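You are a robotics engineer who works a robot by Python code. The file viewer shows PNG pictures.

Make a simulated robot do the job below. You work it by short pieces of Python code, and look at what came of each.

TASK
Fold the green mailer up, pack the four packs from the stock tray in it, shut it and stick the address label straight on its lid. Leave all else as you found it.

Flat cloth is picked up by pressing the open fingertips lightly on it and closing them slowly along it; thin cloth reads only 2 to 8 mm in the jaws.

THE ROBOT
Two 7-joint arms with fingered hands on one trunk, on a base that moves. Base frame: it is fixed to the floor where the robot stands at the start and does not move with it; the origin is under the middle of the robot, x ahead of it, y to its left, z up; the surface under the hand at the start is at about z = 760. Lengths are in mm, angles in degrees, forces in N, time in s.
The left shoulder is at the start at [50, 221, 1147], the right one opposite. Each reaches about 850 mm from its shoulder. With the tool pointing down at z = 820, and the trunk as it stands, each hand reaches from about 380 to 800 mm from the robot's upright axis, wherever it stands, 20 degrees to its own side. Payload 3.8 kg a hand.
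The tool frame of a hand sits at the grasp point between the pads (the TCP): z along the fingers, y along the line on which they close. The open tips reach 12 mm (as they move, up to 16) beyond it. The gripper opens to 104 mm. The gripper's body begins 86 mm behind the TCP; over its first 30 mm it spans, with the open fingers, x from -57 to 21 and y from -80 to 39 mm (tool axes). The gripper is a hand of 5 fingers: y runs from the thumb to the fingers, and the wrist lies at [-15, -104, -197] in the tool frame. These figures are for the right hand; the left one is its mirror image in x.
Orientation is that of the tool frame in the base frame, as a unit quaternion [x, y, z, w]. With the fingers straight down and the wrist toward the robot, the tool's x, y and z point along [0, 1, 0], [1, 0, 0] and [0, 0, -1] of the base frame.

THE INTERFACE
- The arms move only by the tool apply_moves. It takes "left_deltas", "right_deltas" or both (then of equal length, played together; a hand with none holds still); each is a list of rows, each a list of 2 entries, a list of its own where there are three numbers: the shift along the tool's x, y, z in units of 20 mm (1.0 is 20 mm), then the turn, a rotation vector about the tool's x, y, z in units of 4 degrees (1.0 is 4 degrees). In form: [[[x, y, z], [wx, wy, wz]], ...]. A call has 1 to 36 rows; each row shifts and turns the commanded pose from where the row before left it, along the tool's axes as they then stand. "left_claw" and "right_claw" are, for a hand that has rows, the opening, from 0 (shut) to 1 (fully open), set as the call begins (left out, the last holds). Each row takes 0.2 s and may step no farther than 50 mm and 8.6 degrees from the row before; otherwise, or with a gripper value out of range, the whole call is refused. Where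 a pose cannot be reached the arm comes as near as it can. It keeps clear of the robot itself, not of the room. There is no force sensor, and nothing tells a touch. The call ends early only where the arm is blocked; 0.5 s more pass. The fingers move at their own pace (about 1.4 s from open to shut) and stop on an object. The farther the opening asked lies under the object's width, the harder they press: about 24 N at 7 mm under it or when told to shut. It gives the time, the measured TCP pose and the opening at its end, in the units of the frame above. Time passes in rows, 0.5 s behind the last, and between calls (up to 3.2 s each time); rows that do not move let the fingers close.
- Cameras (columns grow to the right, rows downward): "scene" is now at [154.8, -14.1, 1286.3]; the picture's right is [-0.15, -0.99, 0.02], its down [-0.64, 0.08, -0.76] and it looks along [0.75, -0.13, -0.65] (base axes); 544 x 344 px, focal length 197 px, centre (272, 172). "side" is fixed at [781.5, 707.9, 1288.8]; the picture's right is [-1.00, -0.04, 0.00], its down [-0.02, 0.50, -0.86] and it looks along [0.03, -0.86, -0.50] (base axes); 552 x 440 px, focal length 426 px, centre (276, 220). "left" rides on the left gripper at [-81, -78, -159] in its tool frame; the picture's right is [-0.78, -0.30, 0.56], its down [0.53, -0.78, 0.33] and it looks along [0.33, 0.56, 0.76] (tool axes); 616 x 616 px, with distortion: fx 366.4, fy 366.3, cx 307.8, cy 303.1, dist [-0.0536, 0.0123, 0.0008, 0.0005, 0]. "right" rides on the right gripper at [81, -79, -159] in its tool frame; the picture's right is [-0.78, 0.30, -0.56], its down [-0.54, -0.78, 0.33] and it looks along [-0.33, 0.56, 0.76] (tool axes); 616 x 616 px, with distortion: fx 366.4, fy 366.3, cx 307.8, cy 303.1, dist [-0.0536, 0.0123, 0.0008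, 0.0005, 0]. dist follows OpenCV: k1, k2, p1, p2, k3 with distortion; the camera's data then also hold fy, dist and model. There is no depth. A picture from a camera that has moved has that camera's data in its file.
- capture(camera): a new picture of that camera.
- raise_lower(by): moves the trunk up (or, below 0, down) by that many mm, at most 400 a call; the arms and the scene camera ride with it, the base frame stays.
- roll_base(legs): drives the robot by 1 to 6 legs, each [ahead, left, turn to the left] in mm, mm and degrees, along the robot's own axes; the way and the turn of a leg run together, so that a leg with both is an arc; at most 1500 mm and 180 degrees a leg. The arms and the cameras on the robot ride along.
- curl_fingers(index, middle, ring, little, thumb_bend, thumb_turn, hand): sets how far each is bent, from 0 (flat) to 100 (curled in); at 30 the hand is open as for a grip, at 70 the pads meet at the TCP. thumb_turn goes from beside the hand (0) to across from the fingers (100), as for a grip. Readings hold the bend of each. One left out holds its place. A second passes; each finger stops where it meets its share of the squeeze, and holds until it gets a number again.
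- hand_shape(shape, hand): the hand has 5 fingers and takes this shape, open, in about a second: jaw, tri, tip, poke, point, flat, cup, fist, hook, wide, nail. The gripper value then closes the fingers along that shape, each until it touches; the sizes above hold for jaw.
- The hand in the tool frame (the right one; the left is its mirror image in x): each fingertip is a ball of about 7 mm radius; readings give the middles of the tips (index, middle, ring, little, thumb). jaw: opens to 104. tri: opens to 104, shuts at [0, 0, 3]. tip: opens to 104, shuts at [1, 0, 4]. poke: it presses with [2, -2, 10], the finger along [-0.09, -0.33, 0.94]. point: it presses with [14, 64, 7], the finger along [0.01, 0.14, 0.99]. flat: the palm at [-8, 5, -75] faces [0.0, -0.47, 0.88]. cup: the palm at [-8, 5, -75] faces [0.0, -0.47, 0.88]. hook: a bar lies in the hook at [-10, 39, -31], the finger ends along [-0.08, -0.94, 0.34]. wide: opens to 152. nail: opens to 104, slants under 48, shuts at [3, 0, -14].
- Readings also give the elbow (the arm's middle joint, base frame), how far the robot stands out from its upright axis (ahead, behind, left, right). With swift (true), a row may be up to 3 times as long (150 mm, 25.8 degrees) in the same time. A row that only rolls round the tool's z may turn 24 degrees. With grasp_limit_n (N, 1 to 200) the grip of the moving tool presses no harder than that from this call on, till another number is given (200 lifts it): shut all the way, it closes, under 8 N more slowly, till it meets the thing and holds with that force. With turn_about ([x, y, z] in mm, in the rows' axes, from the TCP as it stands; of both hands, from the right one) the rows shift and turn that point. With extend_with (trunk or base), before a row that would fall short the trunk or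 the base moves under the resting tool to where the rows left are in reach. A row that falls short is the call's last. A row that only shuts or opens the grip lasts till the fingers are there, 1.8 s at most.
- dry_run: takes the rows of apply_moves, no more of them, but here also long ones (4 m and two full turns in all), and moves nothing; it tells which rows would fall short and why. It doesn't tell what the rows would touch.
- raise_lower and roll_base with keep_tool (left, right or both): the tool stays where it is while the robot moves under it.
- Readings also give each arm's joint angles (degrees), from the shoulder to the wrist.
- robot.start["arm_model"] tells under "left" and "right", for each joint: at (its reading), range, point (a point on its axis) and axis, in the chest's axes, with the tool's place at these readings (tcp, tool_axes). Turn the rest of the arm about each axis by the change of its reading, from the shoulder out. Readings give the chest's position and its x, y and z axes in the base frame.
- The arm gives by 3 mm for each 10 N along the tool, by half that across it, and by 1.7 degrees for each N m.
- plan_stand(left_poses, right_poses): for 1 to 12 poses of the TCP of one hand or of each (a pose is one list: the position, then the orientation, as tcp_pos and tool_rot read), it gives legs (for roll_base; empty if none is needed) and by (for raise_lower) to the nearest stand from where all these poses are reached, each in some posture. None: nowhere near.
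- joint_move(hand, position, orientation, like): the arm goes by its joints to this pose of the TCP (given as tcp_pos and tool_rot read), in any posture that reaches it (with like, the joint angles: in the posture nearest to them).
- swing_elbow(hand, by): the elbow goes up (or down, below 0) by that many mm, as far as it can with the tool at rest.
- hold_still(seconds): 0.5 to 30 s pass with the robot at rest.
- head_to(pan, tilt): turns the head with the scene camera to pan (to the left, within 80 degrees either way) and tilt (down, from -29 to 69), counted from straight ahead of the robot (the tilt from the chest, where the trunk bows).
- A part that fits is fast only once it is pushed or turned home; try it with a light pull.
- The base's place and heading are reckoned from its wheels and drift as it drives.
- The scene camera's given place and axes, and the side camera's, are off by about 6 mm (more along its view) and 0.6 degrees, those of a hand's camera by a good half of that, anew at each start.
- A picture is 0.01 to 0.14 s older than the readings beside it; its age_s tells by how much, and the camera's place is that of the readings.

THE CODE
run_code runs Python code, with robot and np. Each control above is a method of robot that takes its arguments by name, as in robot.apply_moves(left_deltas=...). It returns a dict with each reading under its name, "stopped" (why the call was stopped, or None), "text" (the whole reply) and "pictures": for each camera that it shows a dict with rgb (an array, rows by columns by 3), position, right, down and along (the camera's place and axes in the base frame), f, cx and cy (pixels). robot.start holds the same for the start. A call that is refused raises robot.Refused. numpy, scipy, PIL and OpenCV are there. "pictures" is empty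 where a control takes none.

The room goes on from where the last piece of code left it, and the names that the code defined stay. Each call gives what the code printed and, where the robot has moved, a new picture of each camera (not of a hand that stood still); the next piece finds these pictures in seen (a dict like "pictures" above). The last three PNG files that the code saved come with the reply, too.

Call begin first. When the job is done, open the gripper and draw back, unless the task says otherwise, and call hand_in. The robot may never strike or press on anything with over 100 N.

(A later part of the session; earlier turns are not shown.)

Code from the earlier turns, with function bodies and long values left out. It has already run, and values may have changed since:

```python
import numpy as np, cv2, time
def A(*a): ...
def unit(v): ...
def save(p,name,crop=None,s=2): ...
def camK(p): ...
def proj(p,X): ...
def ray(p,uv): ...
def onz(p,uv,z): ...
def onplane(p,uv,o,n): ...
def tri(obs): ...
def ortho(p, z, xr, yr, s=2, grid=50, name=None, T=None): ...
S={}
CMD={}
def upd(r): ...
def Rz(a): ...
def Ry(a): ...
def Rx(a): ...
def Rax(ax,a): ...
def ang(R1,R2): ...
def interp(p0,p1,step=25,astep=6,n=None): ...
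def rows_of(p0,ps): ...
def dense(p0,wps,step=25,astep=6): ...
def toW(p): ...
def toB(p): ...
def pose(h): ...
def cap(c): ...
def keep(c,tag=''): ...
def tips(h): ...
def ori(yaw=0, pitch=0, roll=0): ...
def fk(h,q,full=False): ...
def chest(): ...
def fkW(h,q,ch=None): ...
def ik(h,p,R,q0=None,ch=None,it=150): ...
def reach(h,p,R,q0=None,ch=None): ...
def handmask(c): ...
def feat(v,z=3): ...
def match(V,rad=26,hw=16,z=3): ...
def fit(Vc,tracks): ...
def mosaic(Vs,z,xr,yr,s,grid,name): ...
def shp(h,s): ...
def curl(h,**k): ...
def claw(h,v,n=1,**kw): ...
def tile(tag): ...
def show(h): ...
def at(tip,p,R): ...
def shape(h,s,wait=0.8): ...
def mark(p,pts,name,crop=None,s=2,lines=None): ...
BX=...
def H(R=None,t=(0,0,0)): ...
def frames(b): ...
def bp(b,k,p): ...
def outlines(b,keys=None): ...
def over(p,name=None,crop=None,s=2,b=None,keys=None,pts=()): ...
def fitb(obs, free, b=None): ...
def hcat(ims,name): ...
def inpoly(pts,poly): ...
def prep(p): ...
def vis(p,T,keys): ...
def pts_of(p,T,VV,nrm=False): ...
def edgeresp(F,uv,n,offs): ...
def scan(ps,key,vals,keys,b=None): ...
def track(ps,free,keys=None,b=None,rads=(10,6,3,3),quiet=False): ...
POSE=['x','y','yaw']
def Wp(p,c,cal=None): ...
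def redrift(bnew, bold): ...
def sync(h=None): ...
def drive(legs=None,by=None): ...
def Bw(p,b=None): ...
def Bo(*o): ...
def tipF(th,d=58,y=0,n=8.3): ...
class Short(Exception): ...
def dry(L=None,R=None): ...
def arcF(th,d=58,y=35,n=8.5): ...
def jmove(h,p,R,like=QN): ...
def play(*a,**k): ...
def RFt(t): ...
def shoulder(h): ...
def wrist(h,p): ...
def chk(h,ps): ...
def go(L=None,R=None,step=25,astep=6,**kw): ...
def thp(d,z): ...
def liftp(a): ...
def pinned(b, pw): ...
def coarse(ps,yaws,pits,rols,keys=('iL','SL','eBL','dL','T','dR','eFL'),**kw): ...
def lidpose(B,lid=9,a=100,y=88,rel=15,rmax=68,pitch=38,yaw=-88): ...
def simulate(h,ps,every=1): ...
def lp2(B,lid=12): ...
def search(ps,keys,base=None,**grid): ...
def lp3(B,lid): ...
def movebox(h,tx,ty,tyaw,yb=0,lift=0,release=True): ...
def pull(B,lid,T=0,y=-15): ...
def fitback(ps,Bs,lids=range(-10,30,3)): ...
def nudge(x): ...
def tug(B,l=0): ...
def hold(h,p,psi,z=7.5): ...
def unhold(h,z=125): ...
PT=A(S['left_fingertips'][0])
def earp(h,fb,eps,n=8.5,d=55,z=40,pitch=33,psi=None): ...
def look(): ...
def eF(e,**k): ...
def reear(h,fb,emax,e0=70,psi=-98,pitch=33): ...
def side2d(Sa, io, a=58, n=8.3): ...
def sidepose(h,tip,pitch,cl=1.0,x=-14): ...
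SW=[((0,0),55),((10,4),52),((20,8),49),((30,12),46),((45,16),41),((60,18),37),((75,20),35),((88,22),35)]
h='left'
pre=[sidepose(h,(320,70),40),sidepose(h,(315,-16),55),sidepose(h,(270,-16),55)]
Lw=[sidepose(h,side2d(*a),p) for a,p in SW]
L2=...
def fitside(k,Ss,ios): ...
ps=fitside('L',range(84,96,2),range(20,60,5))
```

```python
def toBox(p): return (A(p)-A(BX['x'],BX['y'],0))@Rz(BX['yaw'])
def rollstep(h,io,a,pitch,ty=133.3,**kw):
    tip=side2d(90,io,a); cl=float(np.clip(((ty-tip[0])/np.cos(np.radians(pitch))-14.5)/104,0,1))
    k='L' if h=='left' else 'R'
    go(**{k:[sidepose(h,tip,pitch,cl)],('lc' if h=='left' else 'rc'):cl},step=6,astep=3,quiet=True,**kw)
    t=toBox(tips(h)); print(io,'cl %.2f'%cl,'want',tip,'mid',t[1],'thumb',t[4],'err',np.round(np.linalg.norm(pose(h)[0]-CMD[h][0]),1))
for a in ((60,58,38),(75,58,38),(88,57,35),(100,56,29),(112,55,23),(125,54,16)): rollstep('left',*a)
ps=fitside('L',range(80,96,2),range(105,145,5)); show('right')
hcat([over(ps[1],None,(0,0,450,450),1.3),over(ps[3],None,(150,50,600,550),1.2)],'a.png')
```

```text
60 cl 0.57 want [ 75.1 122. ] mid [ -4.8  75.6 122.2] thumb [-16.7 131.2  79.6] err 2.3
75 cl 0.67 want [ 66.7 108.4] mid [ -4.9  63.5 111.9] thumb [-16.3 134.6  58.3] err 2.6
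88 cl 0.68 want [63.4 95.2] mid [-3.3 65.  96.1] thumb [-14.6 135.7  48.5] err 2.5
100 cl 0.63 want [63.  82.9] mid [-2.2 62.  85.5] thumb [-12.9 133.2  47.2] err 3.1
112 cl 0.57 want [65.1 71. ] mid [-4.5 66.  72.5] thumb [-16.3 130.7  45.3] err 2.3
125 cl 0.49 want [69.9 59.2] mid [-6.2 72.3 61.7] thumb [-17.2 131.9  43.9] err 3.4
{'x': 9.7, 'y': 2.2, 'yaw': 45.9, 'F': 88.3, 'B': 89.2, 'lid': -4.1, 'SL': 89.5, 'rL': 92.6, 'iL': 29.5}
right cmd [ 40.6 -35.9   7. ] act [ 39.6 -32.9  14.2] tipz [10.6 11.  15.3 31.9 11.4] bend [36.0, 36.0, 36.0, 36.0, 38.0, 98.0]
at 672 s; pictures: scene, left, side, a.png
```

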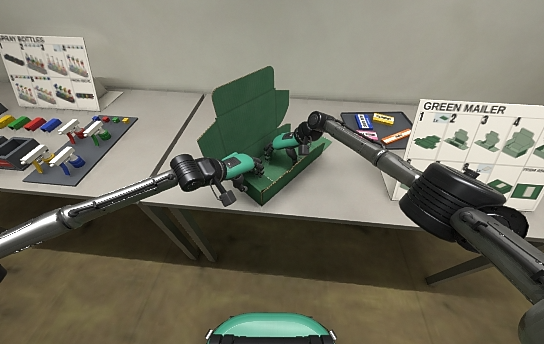

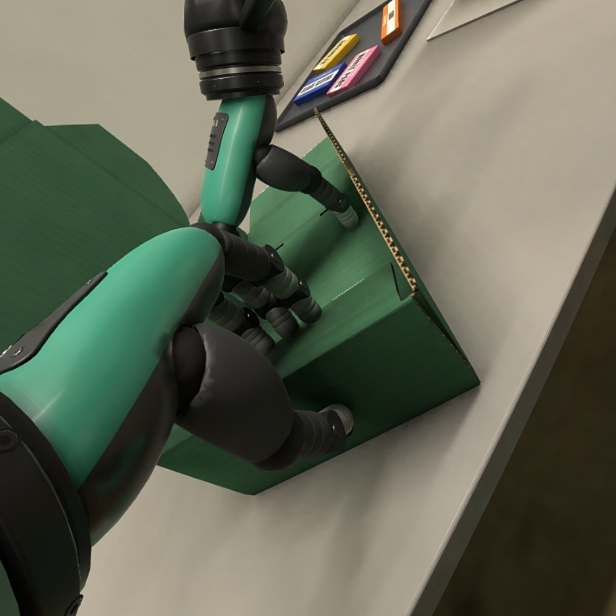

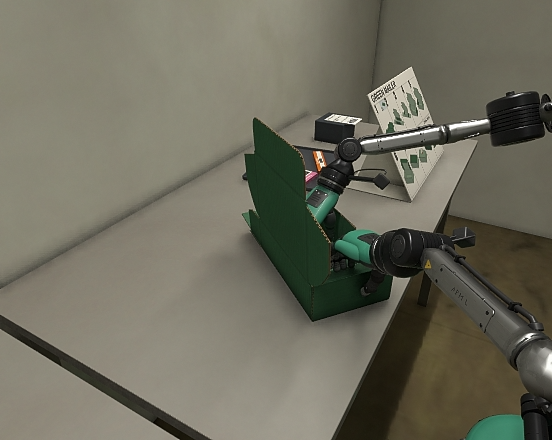

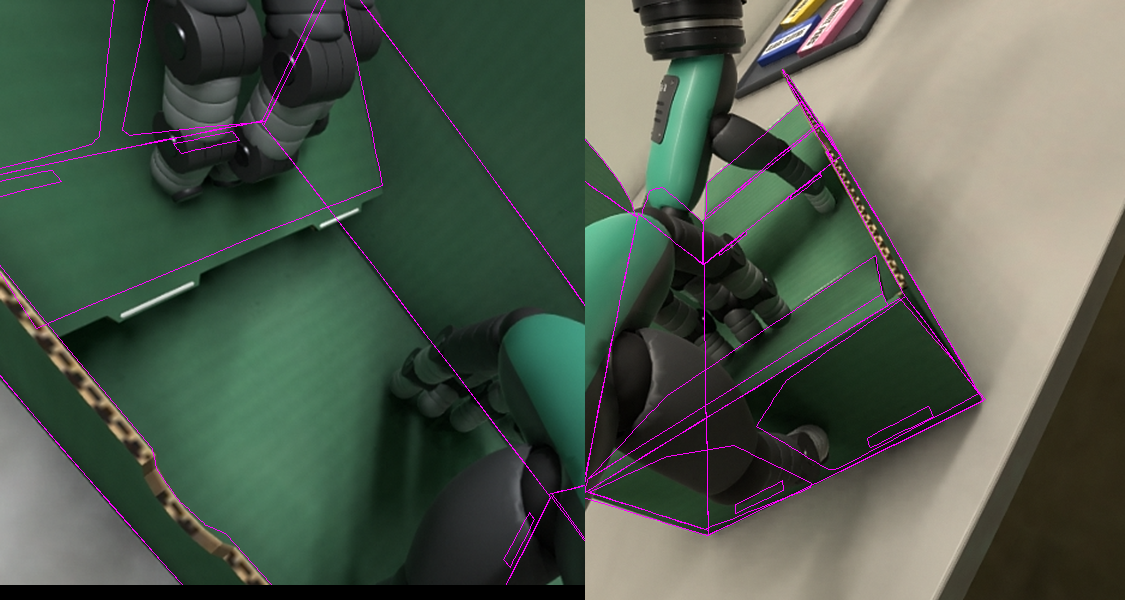

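```python
for a in ((138,53,10),(150,52,6),(160,51,3),(168,50,2)): rollstep('left',*a)
i1=mark(cap('right'),[],None,(0,30,330,300),2)
for a in ((174,50,2),(180,50,2)): rollstep('left',*a)
i2=mark(cap('right'),[],None,(0,30,330,300),2)
hcat([i1,i2],'a.png'); print(toBox(tips('left')),S['left_width']); show('right')
```

```text
138 cl 0.41 want [77.  48.9] mid [-4.9 80.  48.9] thumb [-16.1 130.3  41.3] err 2.5
150 cl 0.33 want [85.2 41.3] mid [-3.9 87.4 42.2] thumb [-14.6 130.4  38.8] err 1.7
160 cl 0.25 want [93.  36.6] mid [-3.9 95.7 37.8] thumb [-14.9 130.   36.7] err 2.2
168 cl 0.18 want [99.7 34. ] mid [-5.2 95.7 37.8] thumb [-16.8 129.3  37.8] err 4.1
174 cl 0.14 want [104.7  32.1] mid [-3.4 98.4 37.6] thumb [-15.9 129.8  37.4] err 5.5
180 cl 0.09 want [109.9  30.6] mid [-4.4 97.4 38.4] thumb [-15.9 129.4  37.8] err 8.6
[[-21.6  98.2  37.6]
 [ -4.4  97.4  38.4]
 [ 12.3  98.   41.7]
 [ 27.5 101.6  52.5]
 [-15.9 129.4  37.8]] 20.3
right cmd [ 40.6 -35.9   7. ] act [ 39.1 -32.7  14.1] tipz [10.7 10.9 15.3 31.8 10.2] bend [36.0, 36.0, 36.0, 36.0, 35.0, 98.0]
at 676 s; pictures: scene, right, left, side, a.png
```

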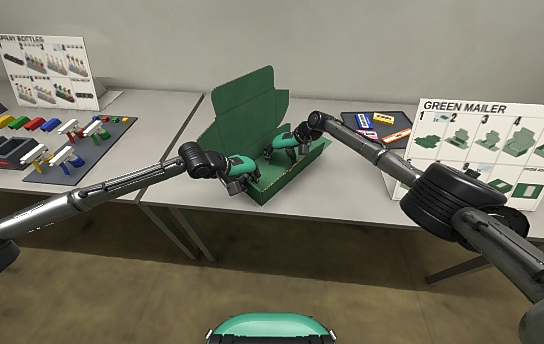

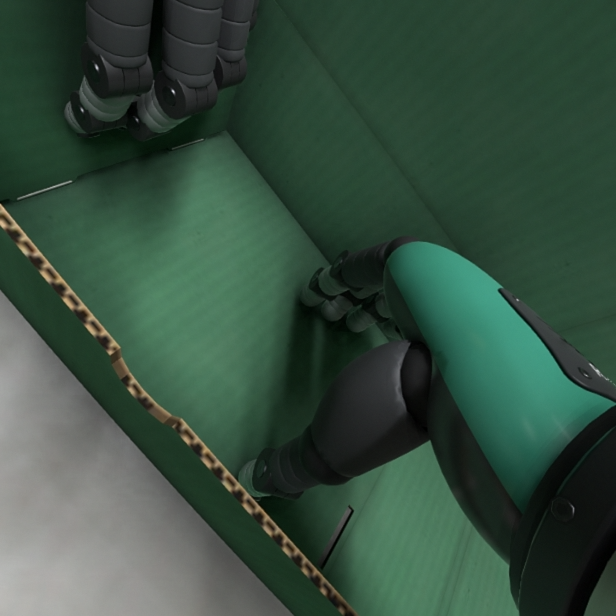

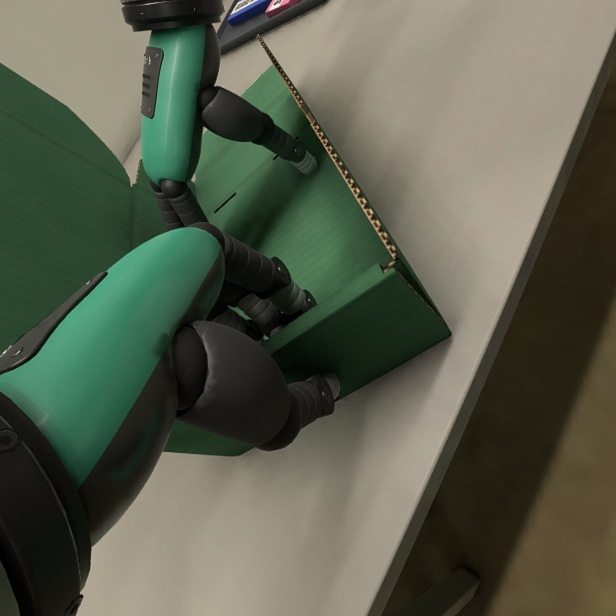

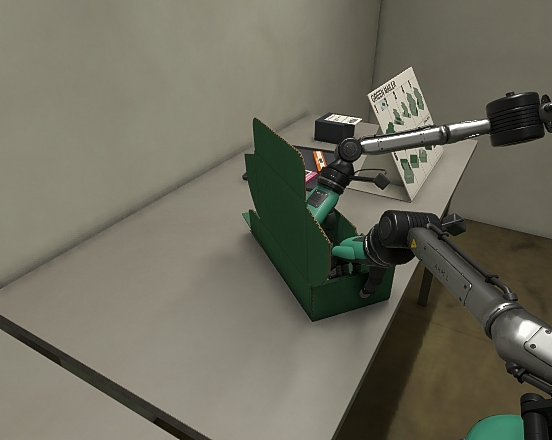

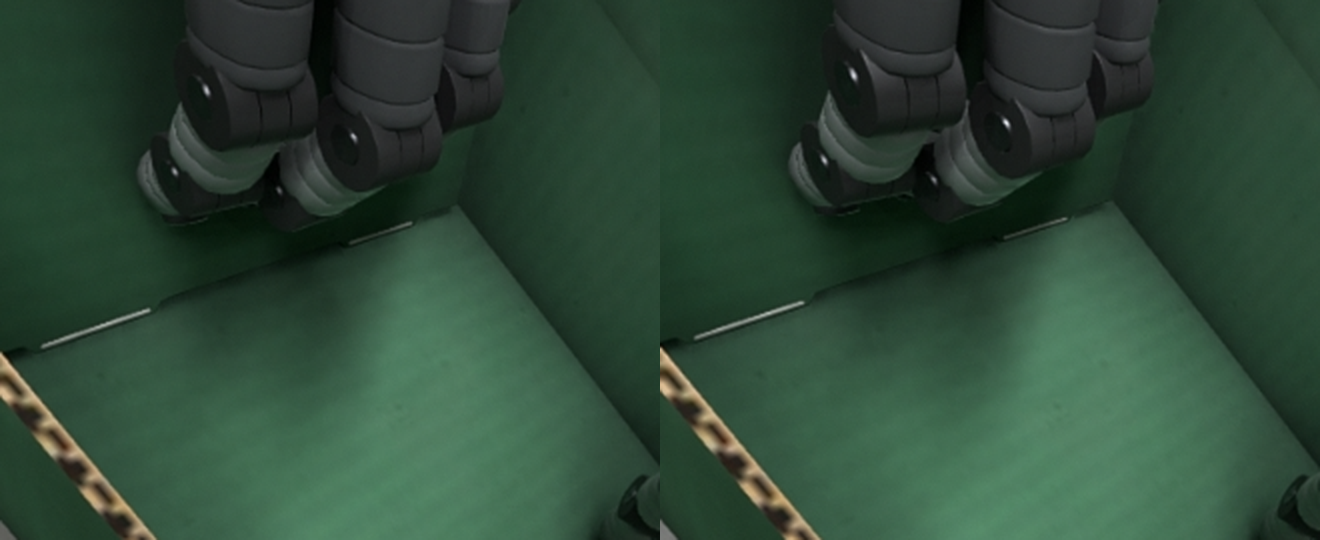

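```python
print('err',toBox(pose('left')[0])-toBox(CMD['left'][0]))
p,R_=CMD['left']; go(L=(p+A(0,0,8),R_),step=3,quiet=True)
print(toBox(tips('left'))[[0,1,4]].ravel(),S['left_width'],toBox(pose('left')[0])-toBox(CMD['left'][0]))
claw('left',0,3,grasp_limit_n=200)
print(toBox(tips('left'))[[0,1,4]].ravel(),S['left_width'],toBox(pose('left')[0])-toBox(CMD['left'][0]))
hcat([i2,mark(cap('right'),[],None,(0,30,330,300),2)],'a.png')
```

```text
err [-1.5 -5.3  6.6]
[-20.4 101.8  36.4  -2.6 102.1  36.8 -14.7 133.   37. ] 19.9 [-0.3 -1.7 -2.4]
[-20.3 101.5  36.5  -3.6 101.3  36.4 -14.7 132.7  37.1] 19.0 [-0.3 -2.1 -2.3]
at 678 s; pictures: scene, side, a.png
```

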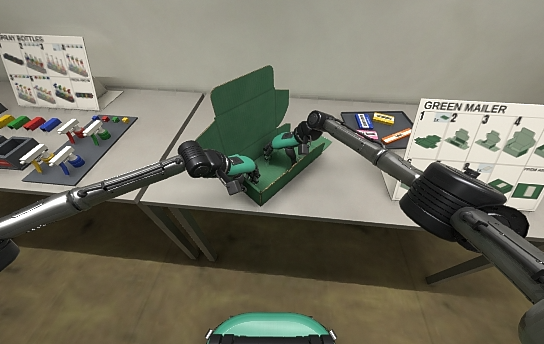

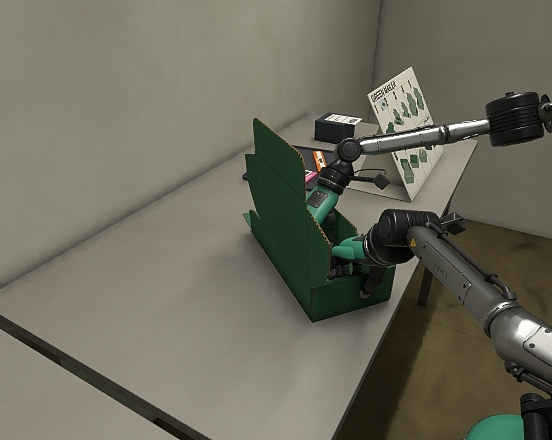

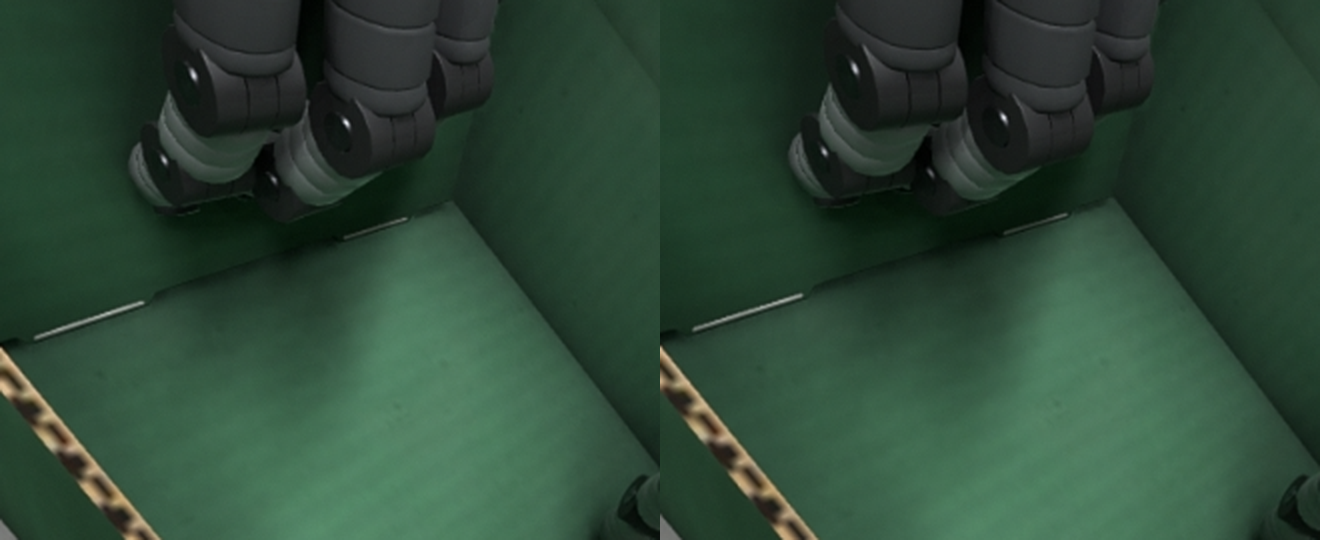

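```python
ps=look(); track(ps,POSE,['base','F','T','dR','dL','iR','eFR','SL'],rads=(5,3))
pr=ps[1]; im=pr['rgb'].astype(int); m=(im.min(-1)>110)&(np.ptp(im,axis=-1)<30)
for (x0,x1,y0,y1) in ((10,80,170,205),(168,210,130,155)):
    ys,xs=np.nonzero(m[y0:y1,x0:x1]); xs=xs+x0; ys=ys+y0
    for i in (xs.argmin(),xs.argmax()): print([toBox(onz(pr,(xs[i],ys[i]),z)) for z in (3,5)])
BX.update(SL=90,rL=90,iL=75)
hcat([over(pr,None,(0,90,260,250),4,keys=['base','iL']),mark(ps[3],[],None,(330,230,470,370),4.5)],'a.png')
```

```text
{'x': 9.2, 'y': 4.2, 'yaw': 46.0}
[array([-52.3,  94.4,   3. ]), array([-52.9,  93.2,   5. ])]
[array([-28.6,  94.5,   3. ]), array([-29.6,  93.3,   5. ])]
Traceback (most recent call last):
  File "code83", line 6, in <module>
    for i in (xs.argmin(),xs.argmax()): print([toBox(onz(pr,(xs[i],ys[i]),z)) for z in (3,5)])
              ~~~~~~~~~^^
ValueError: attempt to get argmin of an empty sequence
at 678 s; pictures: none, as the robot has not moved
```

```python
BX.update(SL=90,rL=90,iL=72)
a=mark(ps[3],[],None,(340,235,440,335),7); b=over(ps[3],None,(340,235,440,335),7,keys=['SL','rL','iL','F'])
hcat([a,b],'a.png')
over(pr,'b.png',(0,90,260,250),4,keys=['base','iL']);
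```

```text
at 678 s; pictures: a.png, b.png
```

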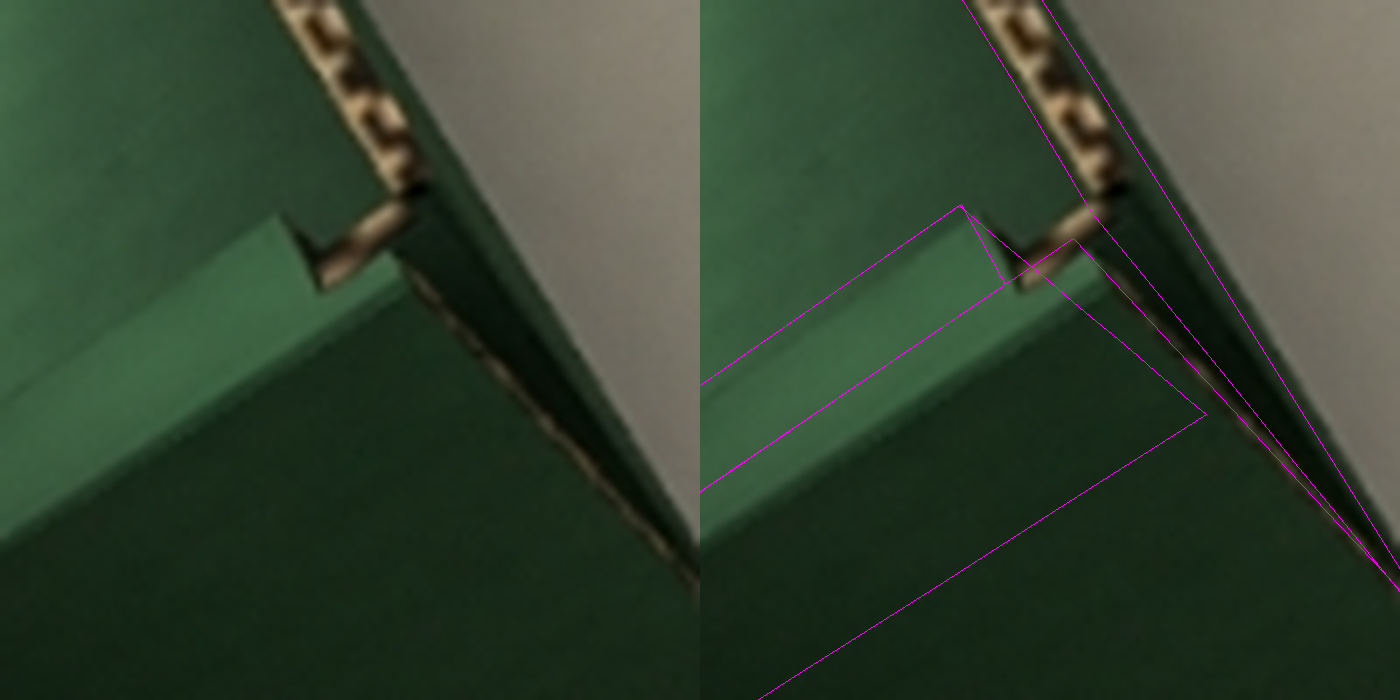

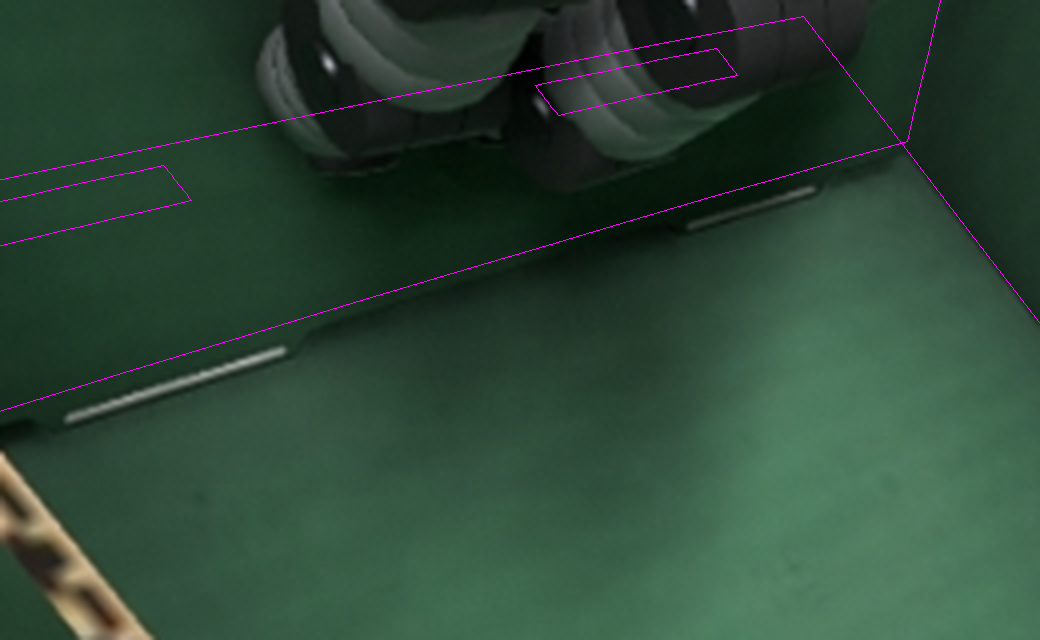

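```python
def pinchpose(h,ty,tz,pitch,cl,x=-14):
    s=1 if h=='left' else -1; half=(14.5+104*cl)/2
    return at(A(0,-half,3.0),Bw((x,s*ty,tz)),Bo(-90*s,pitch))
def rep(h): 
    t=toBox(tips(h)); print('w',S[h+'_width'],'idx',t[0],'mid',t[1],'th',t[4],'err',toBox(pose(h)[0])-toBox(CMD[h][0]))
go(L=pinchpose('left',133,36,2,0.25),lc=0.25,step=3,quiet=True); rep('left')
go(L=pinchpose('left',133,36,0,0.42),lc=0.42,step=3,quiet=True); rep('left')
i1=mark(cap('right'),[],None,(0,60,300,290),2)
go(L=pinchpose('left',133,24,-6,0.42),step=4,quiet=True); rep('left')
go(L=pinchpose('left',133,22,-6,0.30),lc=0.30,step=3,quiet=True); rep('left')
go(L=pinchpose('left',133,21,-5,0.22),lc=0.0,step=3,quiet=True); claw('left',0,3); rep('left')
hcat([i1,mark(cap('right'),[],None,(0,60,300,290),2)],'a.png')
```

```text
w 27.7 idx [-20.2  91.6  36.8] mid [-3.4 90.2 37.3] th [-14.1 131.9  35.8] err [-0.1 -0.3  0.3]
w 45.4 idx [-20.9  74.7  34.9] mid [-3.6 72.5 35.6] th [-14.2 135.2  36.2] err [-0.6 -0.8  0.5]
w 39.8 idx [-21.2  76.6  18.7] mid [-3.6 74.  18.1] th [-14.2 132.3  25.1] err [-0.4 -1.   1.1]
w 28.8 idx [-20.   88.3  18.7] mid [-3.3 87.2 18.9] th [-15.1 127.1  23.8] err [-0.6 -0.9  1. ]
w 13.2 idx [-20.7 106.4  19.8] mid [ -3.  105.7  19.8] th [-14.  124.5  22.4] err [-0.   2.   0.7]
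at 685 s; pictures: scene, left, side, a.png
```

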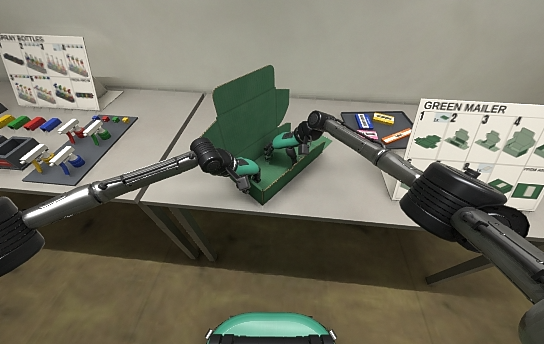

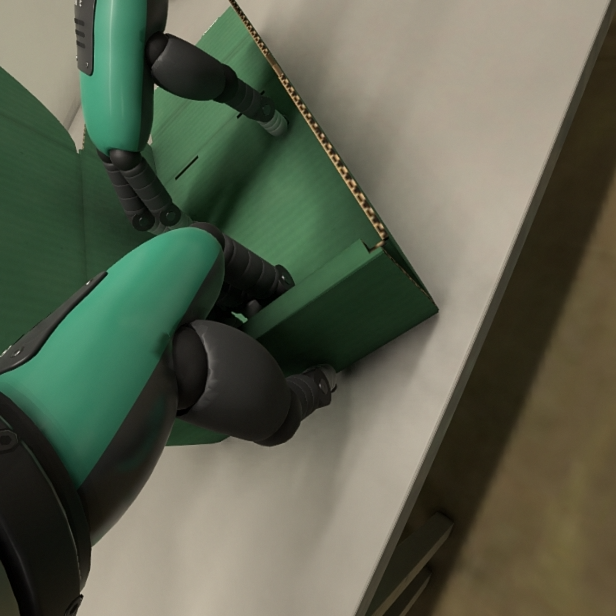

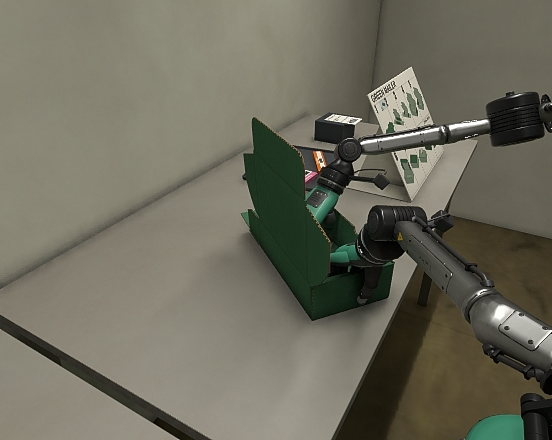

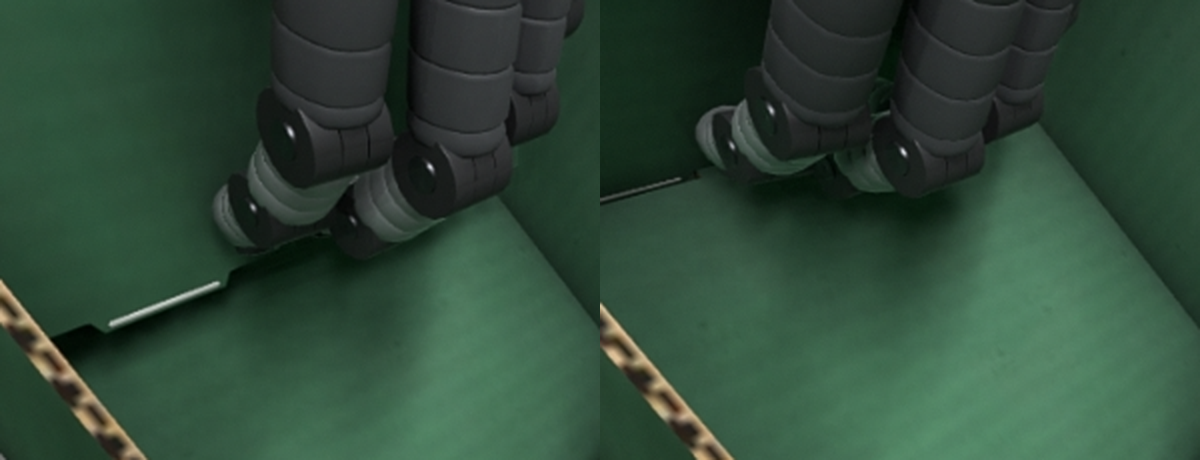

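```python
ps=look(); track(ps,POSE,['base','F','T','dR','dL','iR','eFR','SL'],rads=(8,5,3))
p,R_=CMD['left']; out=Rz(BX['yaw'])@A(0,1,0)
go(L=(p+out*2,R_),lc=0.2,quiet=True); claw('left',0.45,1); rep('left')
go(L=(p+A(0,0,115),R_),step=12,quiet=True)
BX.update(SL=90,rL=90,iL=90)
ps=look(); track(ps,POSE+['F','B','lid','SL'],rads=(5,3))
hcat([over(ps[1],None,(0,50,300,280),2.4,keys=['base','iL']),mark(ps[1],[],None,(0,50,300,280),2.4)],'a.png')
```

```text
{'x': 11.3, 'y': 0.4, 'yaw': 46.4}
w 45.8 idx [-18.   91.6  16.9] mid [-0.7 92.4 17.2] th [-12.3 153.3  22.5] err [0.3 1.7 0.7]
{'x': 13.4, 'y': 1.4, 'yaw': 46.5, 'F': 87.9, 'B': 89.8, 'lid': -4.5, 'SL': 88.8}
at 689 s; pictures: scene, left, side, a.png
```

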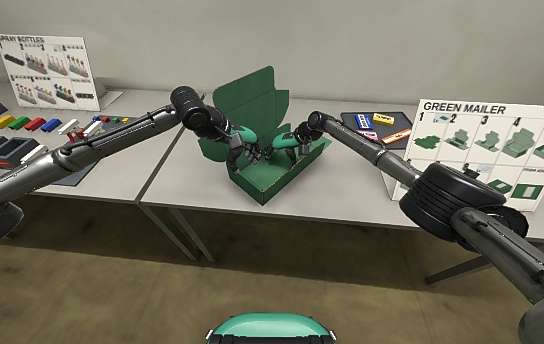

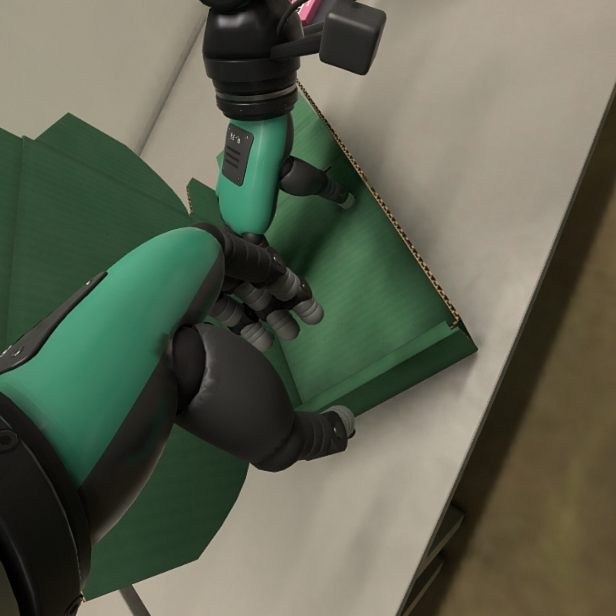

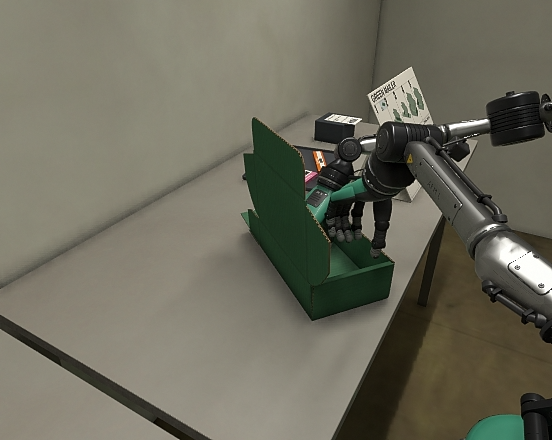

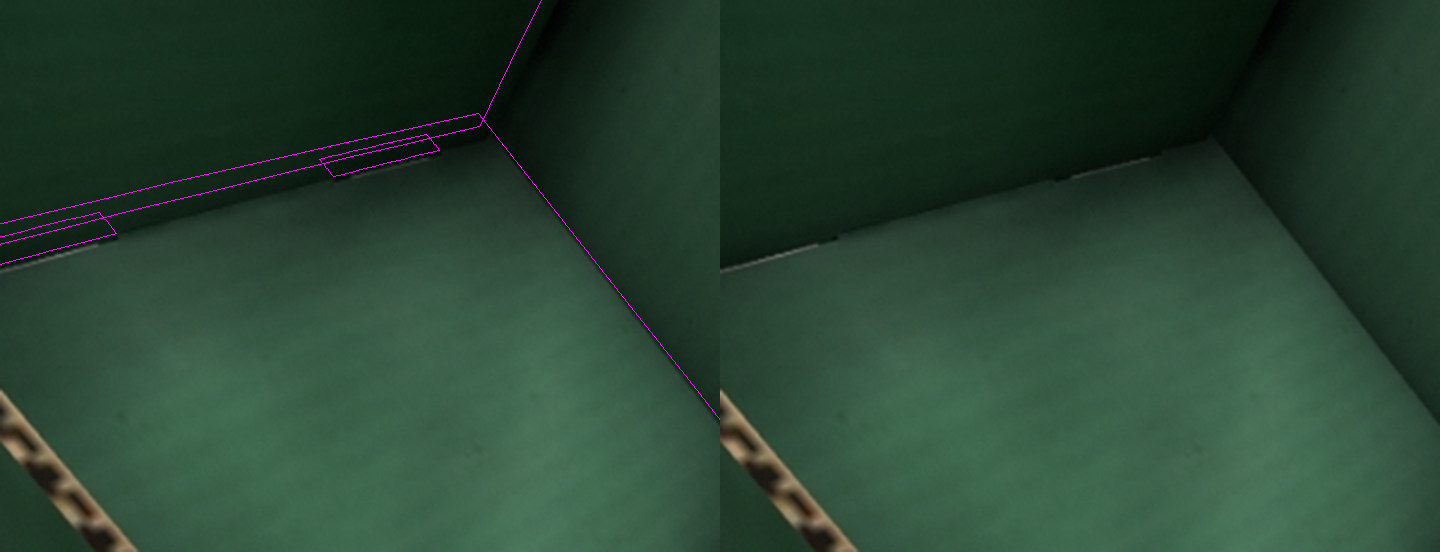

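```python
go(L=[(A(-150,200,180),ori(-25,0))],quiet=True)
unhold('right',130); go(R=[(A(-60,-140,180),ori(35,0)),(A(-170,-290,200),ori(10,-5))],quiet=True)
ps=look(); track(ps,POSE+['F','B','lid','SL'],rads=(5,3))
drive([[0,65,0]])
go(L=(A(-140,190,190),ori(-15,-10)),R=(A(-170,-220,200),ori(10,-5)),quiet=True)
ps=[cap('left'),cap('right')]; b1=dict(BX); track(ps,POSE,b=b1); redrift(b1,BX)
b1=dict(BX); b1.update(x=-3,y=70,yaw=-48)
simulate('left',[(Bw((-80,0,132)),Bo(0,3)),(Bw((-80,0,57)),Bo(0,3)),(Bw((-80,0,57),b1),ori(-48,3))])
dry(L=[(Bw((-80,0,132)),Bo(0,3)),(Bw((-80,0,57)),Bo(0,3)),(Bw((-80,0,57),b1),ori(-48,3))])
```

```text
{'x': 11.5, 'y': 0.4, 'yaw': 46.4, 'F': 89.6, 'B': 87.8, 'lid': -2.1, 'SL': 88.3}
robot [-589.6   67.6] 0.6000000000000014 chest [-582.    67.3  406. ] L [-148.8  264.2  182.7] R [-173.8 -221.8  200.6] [509.0, 387.0, 570.0, 582.0] [-237.0, 219.0]
{'x': 11.0, 'y': 0.2, 'yaw': 46.7}
drift [-0.5 -0.3  0. ] 0.2856221739828797
[-44. -58. 132.] e 0 q [  79  -20  -78   48   27 -106  107] el [-287.  161.  325.] wr [-134. -130.  323.] cam [ -44. -176.  287.]
[-44. -58.  57.] e 5 q [ 77 -20 -90  44  35 -96 113] el [-293.  161.  309.] wr [-137. -123.  250.] cam [ -44. -176.  212.]
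[-57. 129.  57.] e 0 q [  91   43 -108   99   69  -31   19] el [-308.  469.  368.] wr [-122.  225.  248.] cam [-174.  139.  212.]
every row is in reach
at 701 s; pictures: scene, right, left, side
```

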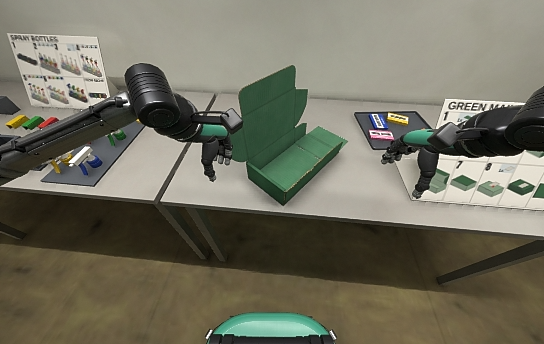

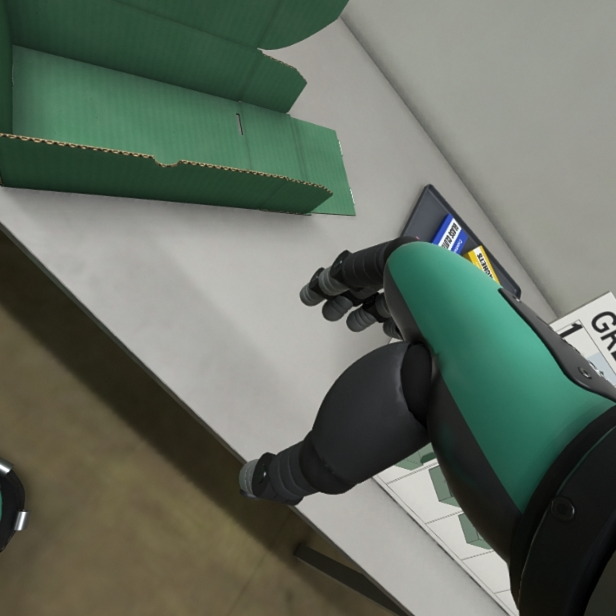

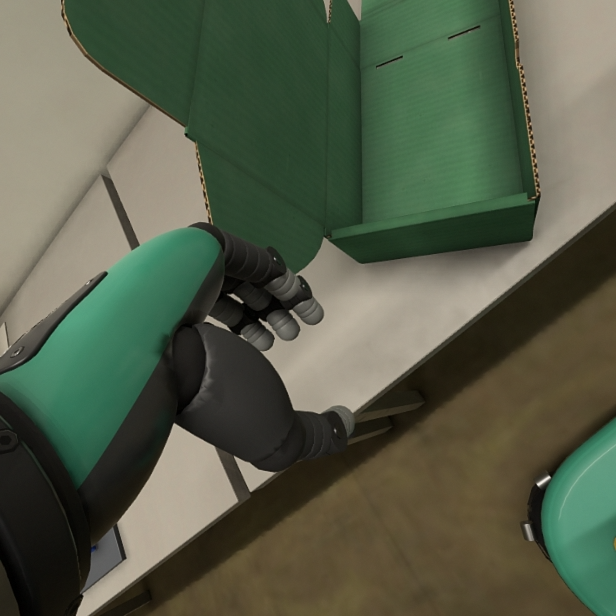

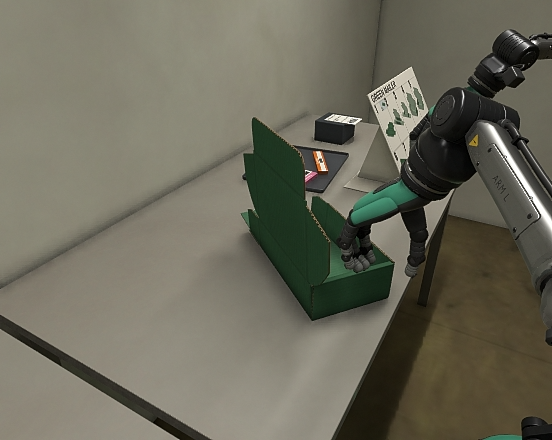

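```python
go(L=[(A(-190,230,190),ori(-15,-5)),(A(-180,340,190),ori(-15,-5))],quiet=True)
go(R=(A(-120,-130,170),ori(25,0)),quiet=True)
movebox('right',5,40,-2)
go(R=[(A(-130,-100,170),ori(5,0)),(A(-190,-230,190),ori(10,-5))],quiet=True)
ps=look(); search(ps[:3],['SL','iR','T','dL','F','dR'],yaw=range(-10,8,2),x=range(-10,15,5),y=range(30,55,5)); track(ps,POSE+['F','B','lid'])
go(L=(A(-130,150,170),ori(-10,0)),quiet=True)
movebox('left',0,70,-48)
ps=look(); search(ps[:3],['SL','iR','T','dL','F','dR'],yaw=range(-56,-38,2),x=range(-15,10,5),y=range(60,85,5)); track(ps,POSE+['F','B','lid'])
hcat([over(ps[0],None,(130,60,480,400),1.6),over(ps[2],None,(170,50,420,270),2.5)],'a.png')
```

```text
right tri [[7.6, 57.2, 2.8], [-9.6, 58.6, 3.7], [-25.0, -7.3, -54.1], [-35.4, -9.2, -60.4], [-0.6, -58.5, 1.9]]
pinch 0.1 [[12.3, 2.1, 4.7], [-8.9, 5.1, 3.4], [-25.8, -7.9, -61.6], [-36.0, -6.4, -67.9], [1.5, -8.7, 2.9]]
right at [-72.2  42.6  56.1] err [ 1.  -0.2 -0.9] ang 0.4 w 0.1 q [ 57  28 -72 104  18 -82  71]
{'x': 3.6, 'y': 59.1, 'yaw': 13.2, 'F': 87.0, 'B': 89.7, 'lid': -4.0}
left tri [[-7.5, 58.7, 3.4], [9.0, 60.4, 4.1], [24.8, -6.4, -54.1], [37.0, -8.0, -62.1], [0.2, -58.8, 2.2]]
pinch 0.3 [[-9.2, 4.6, 2.5], [8.7, 4.2, 3.1], [24.1, -8.2, -61.9], [36.1, -8.1, -66.6], [-0.9, -9.1, 2.1]]
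left at [-55.8 119.8  58.4] err [0.9 0.6 1.4] ang 0.4 w 0.5 q [ 71  43 -83 101  53 -45  25]
left at [-53.8 130.5  57.9] err [0.3 0.4 0.9] ang 0.5 w 0.1 q [ 73  45 -85  99  64 -41  11]
{'x': -11.8, 'y': 65.5, 'yaw': -54.9, 'F': 88.1, 'B': 87.3, 'lid': -0.8}
at 752 s; pictures: scene, right, left, side, a.png
```

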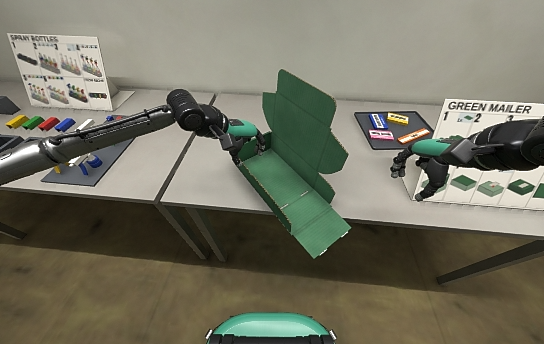

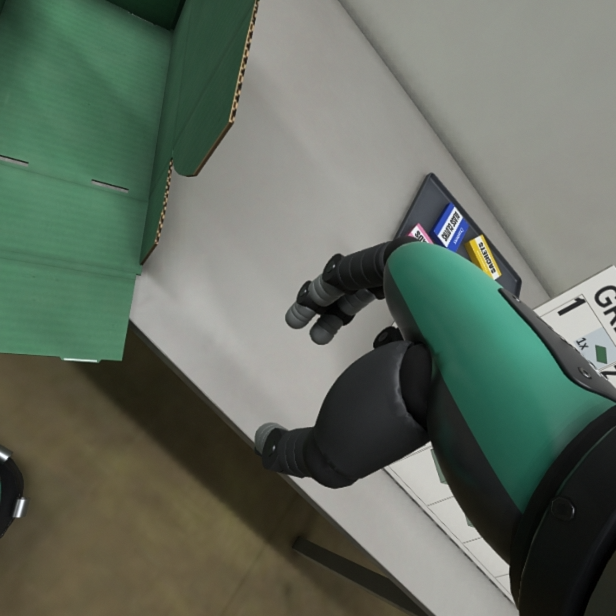

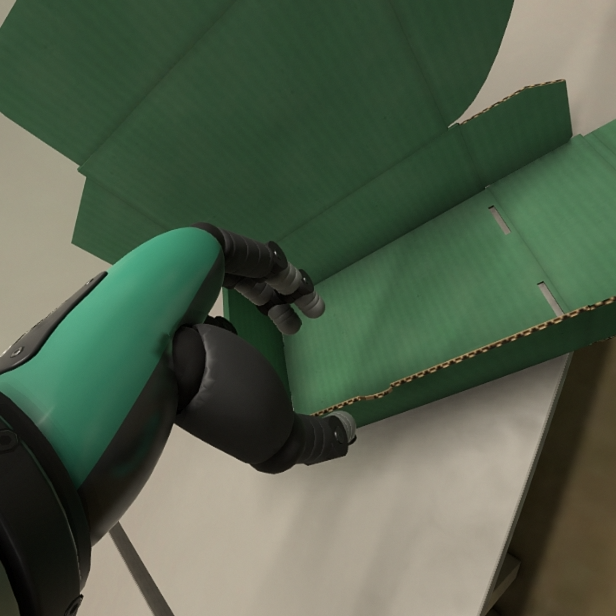

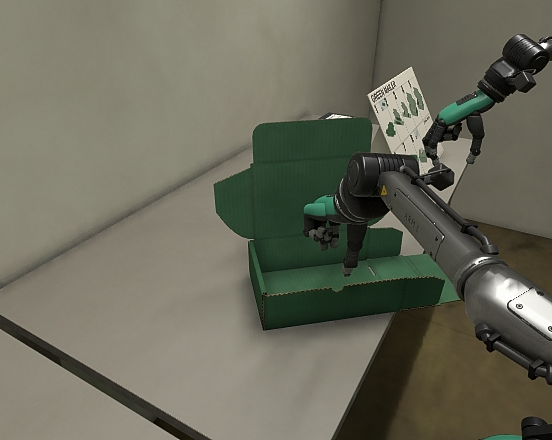

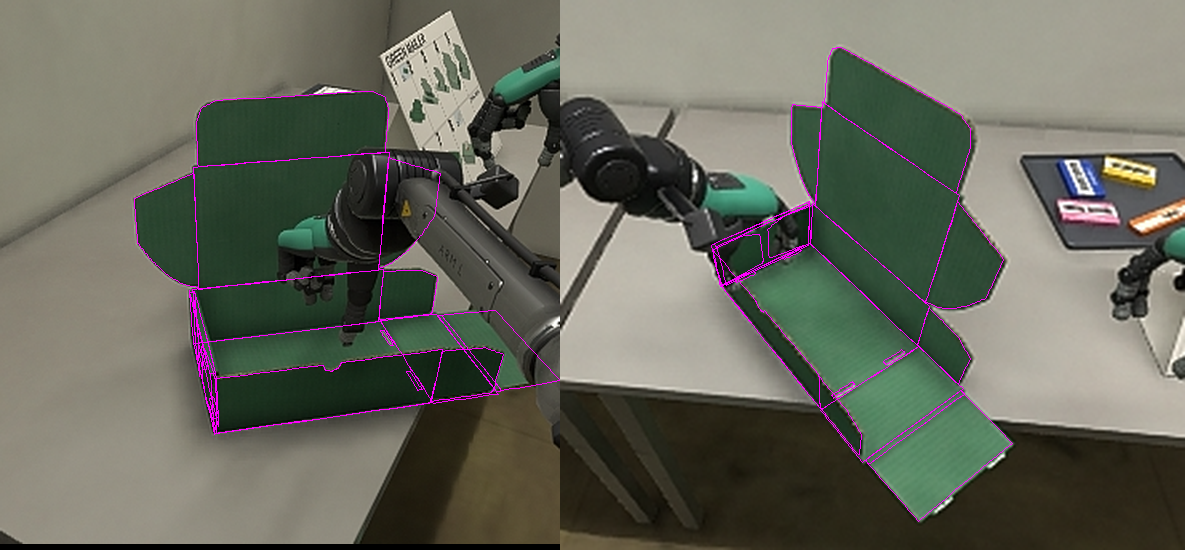

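```python
movebox('left',6,70,-42)
ps=look(); search(ps[:3],['SL','iR','T','dL','F','dR'],yaw=range(-56,-36,2),x=range(-10,20,5),y=range(60,85,5)); track(ps,POSE+['F','B','lid'])
shape('left','jaw'); claw('left',0.85,1)
hold('left',(-8,-15),-25)
shape('right','point'); print(S['right_fingertips'])
ps=look(); track(ps,POSE+['F','B','lid','eFR','eBR'],rads=(5,3))
```

```text
left tri [[-8.7, 59.4, 3.2], [8.9, 59.6, 4.6], [24.7, -6.6, -55.1], [36.2, -8.9, -62.7], [-0.4, -60.4, 1.6]]
pinch 0.1 [[-6.2, 5.3, 3.7], [7.3, 4.3, 2.8], [25.0, -7.1, -59.3], [36.0, -8.3, -64.8], [0.1, -7.0, 2.0]]
left at [-53.3 125.4  56.6] err [-0.   2.  -0.4] ang 0.3 w 0.1 q [ 72  44 -84 100  56 -44  22]
{'x': -6.1, 'y': 60.7, 'yaw': -52.8, 'F': 87.2, 'B': 88.0, 'lid': -1.7}
left jaw [[-6.0, 56.8, 2.5], [11.2, 58.2, 3.3], [28.2, 59.5, -0.1], [42.2, 57.5, -19.4], [0.1, -59.6, 1.0]]
left cmd [-22.9  58.    7.5] act [-23.   57.3  13.3] tipz [10.5 10.2 13.6 29.4  9.9] bend [34.0, 37.0, 36.0, 39.0, 37.0, 98.0]
right point [[13.8, 62.5, 0.4], [-9.9, -6.8, -56.7], [-24.6, -9.2, -62.5], [-36.2, -9.7, -66.5], [18.3, 30.6, -27.2]]
[[13.8, 62.5, 0.4], [-9.9, -6.8, -56.7], [-24.6, -9.2, -62.5], [-36.2, -9.7, -66.5], [18.3, 30.6, -27.2]]
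{'x': -6.0, 'y': 61.1, 'yaw': -52.9, 'F': 86.4, 'B': 87.0, 'lid': -0.6, 'eFR': 1.3, 'eBR': 0.7}
at 777 s; pictures: scene, right, left, side
```

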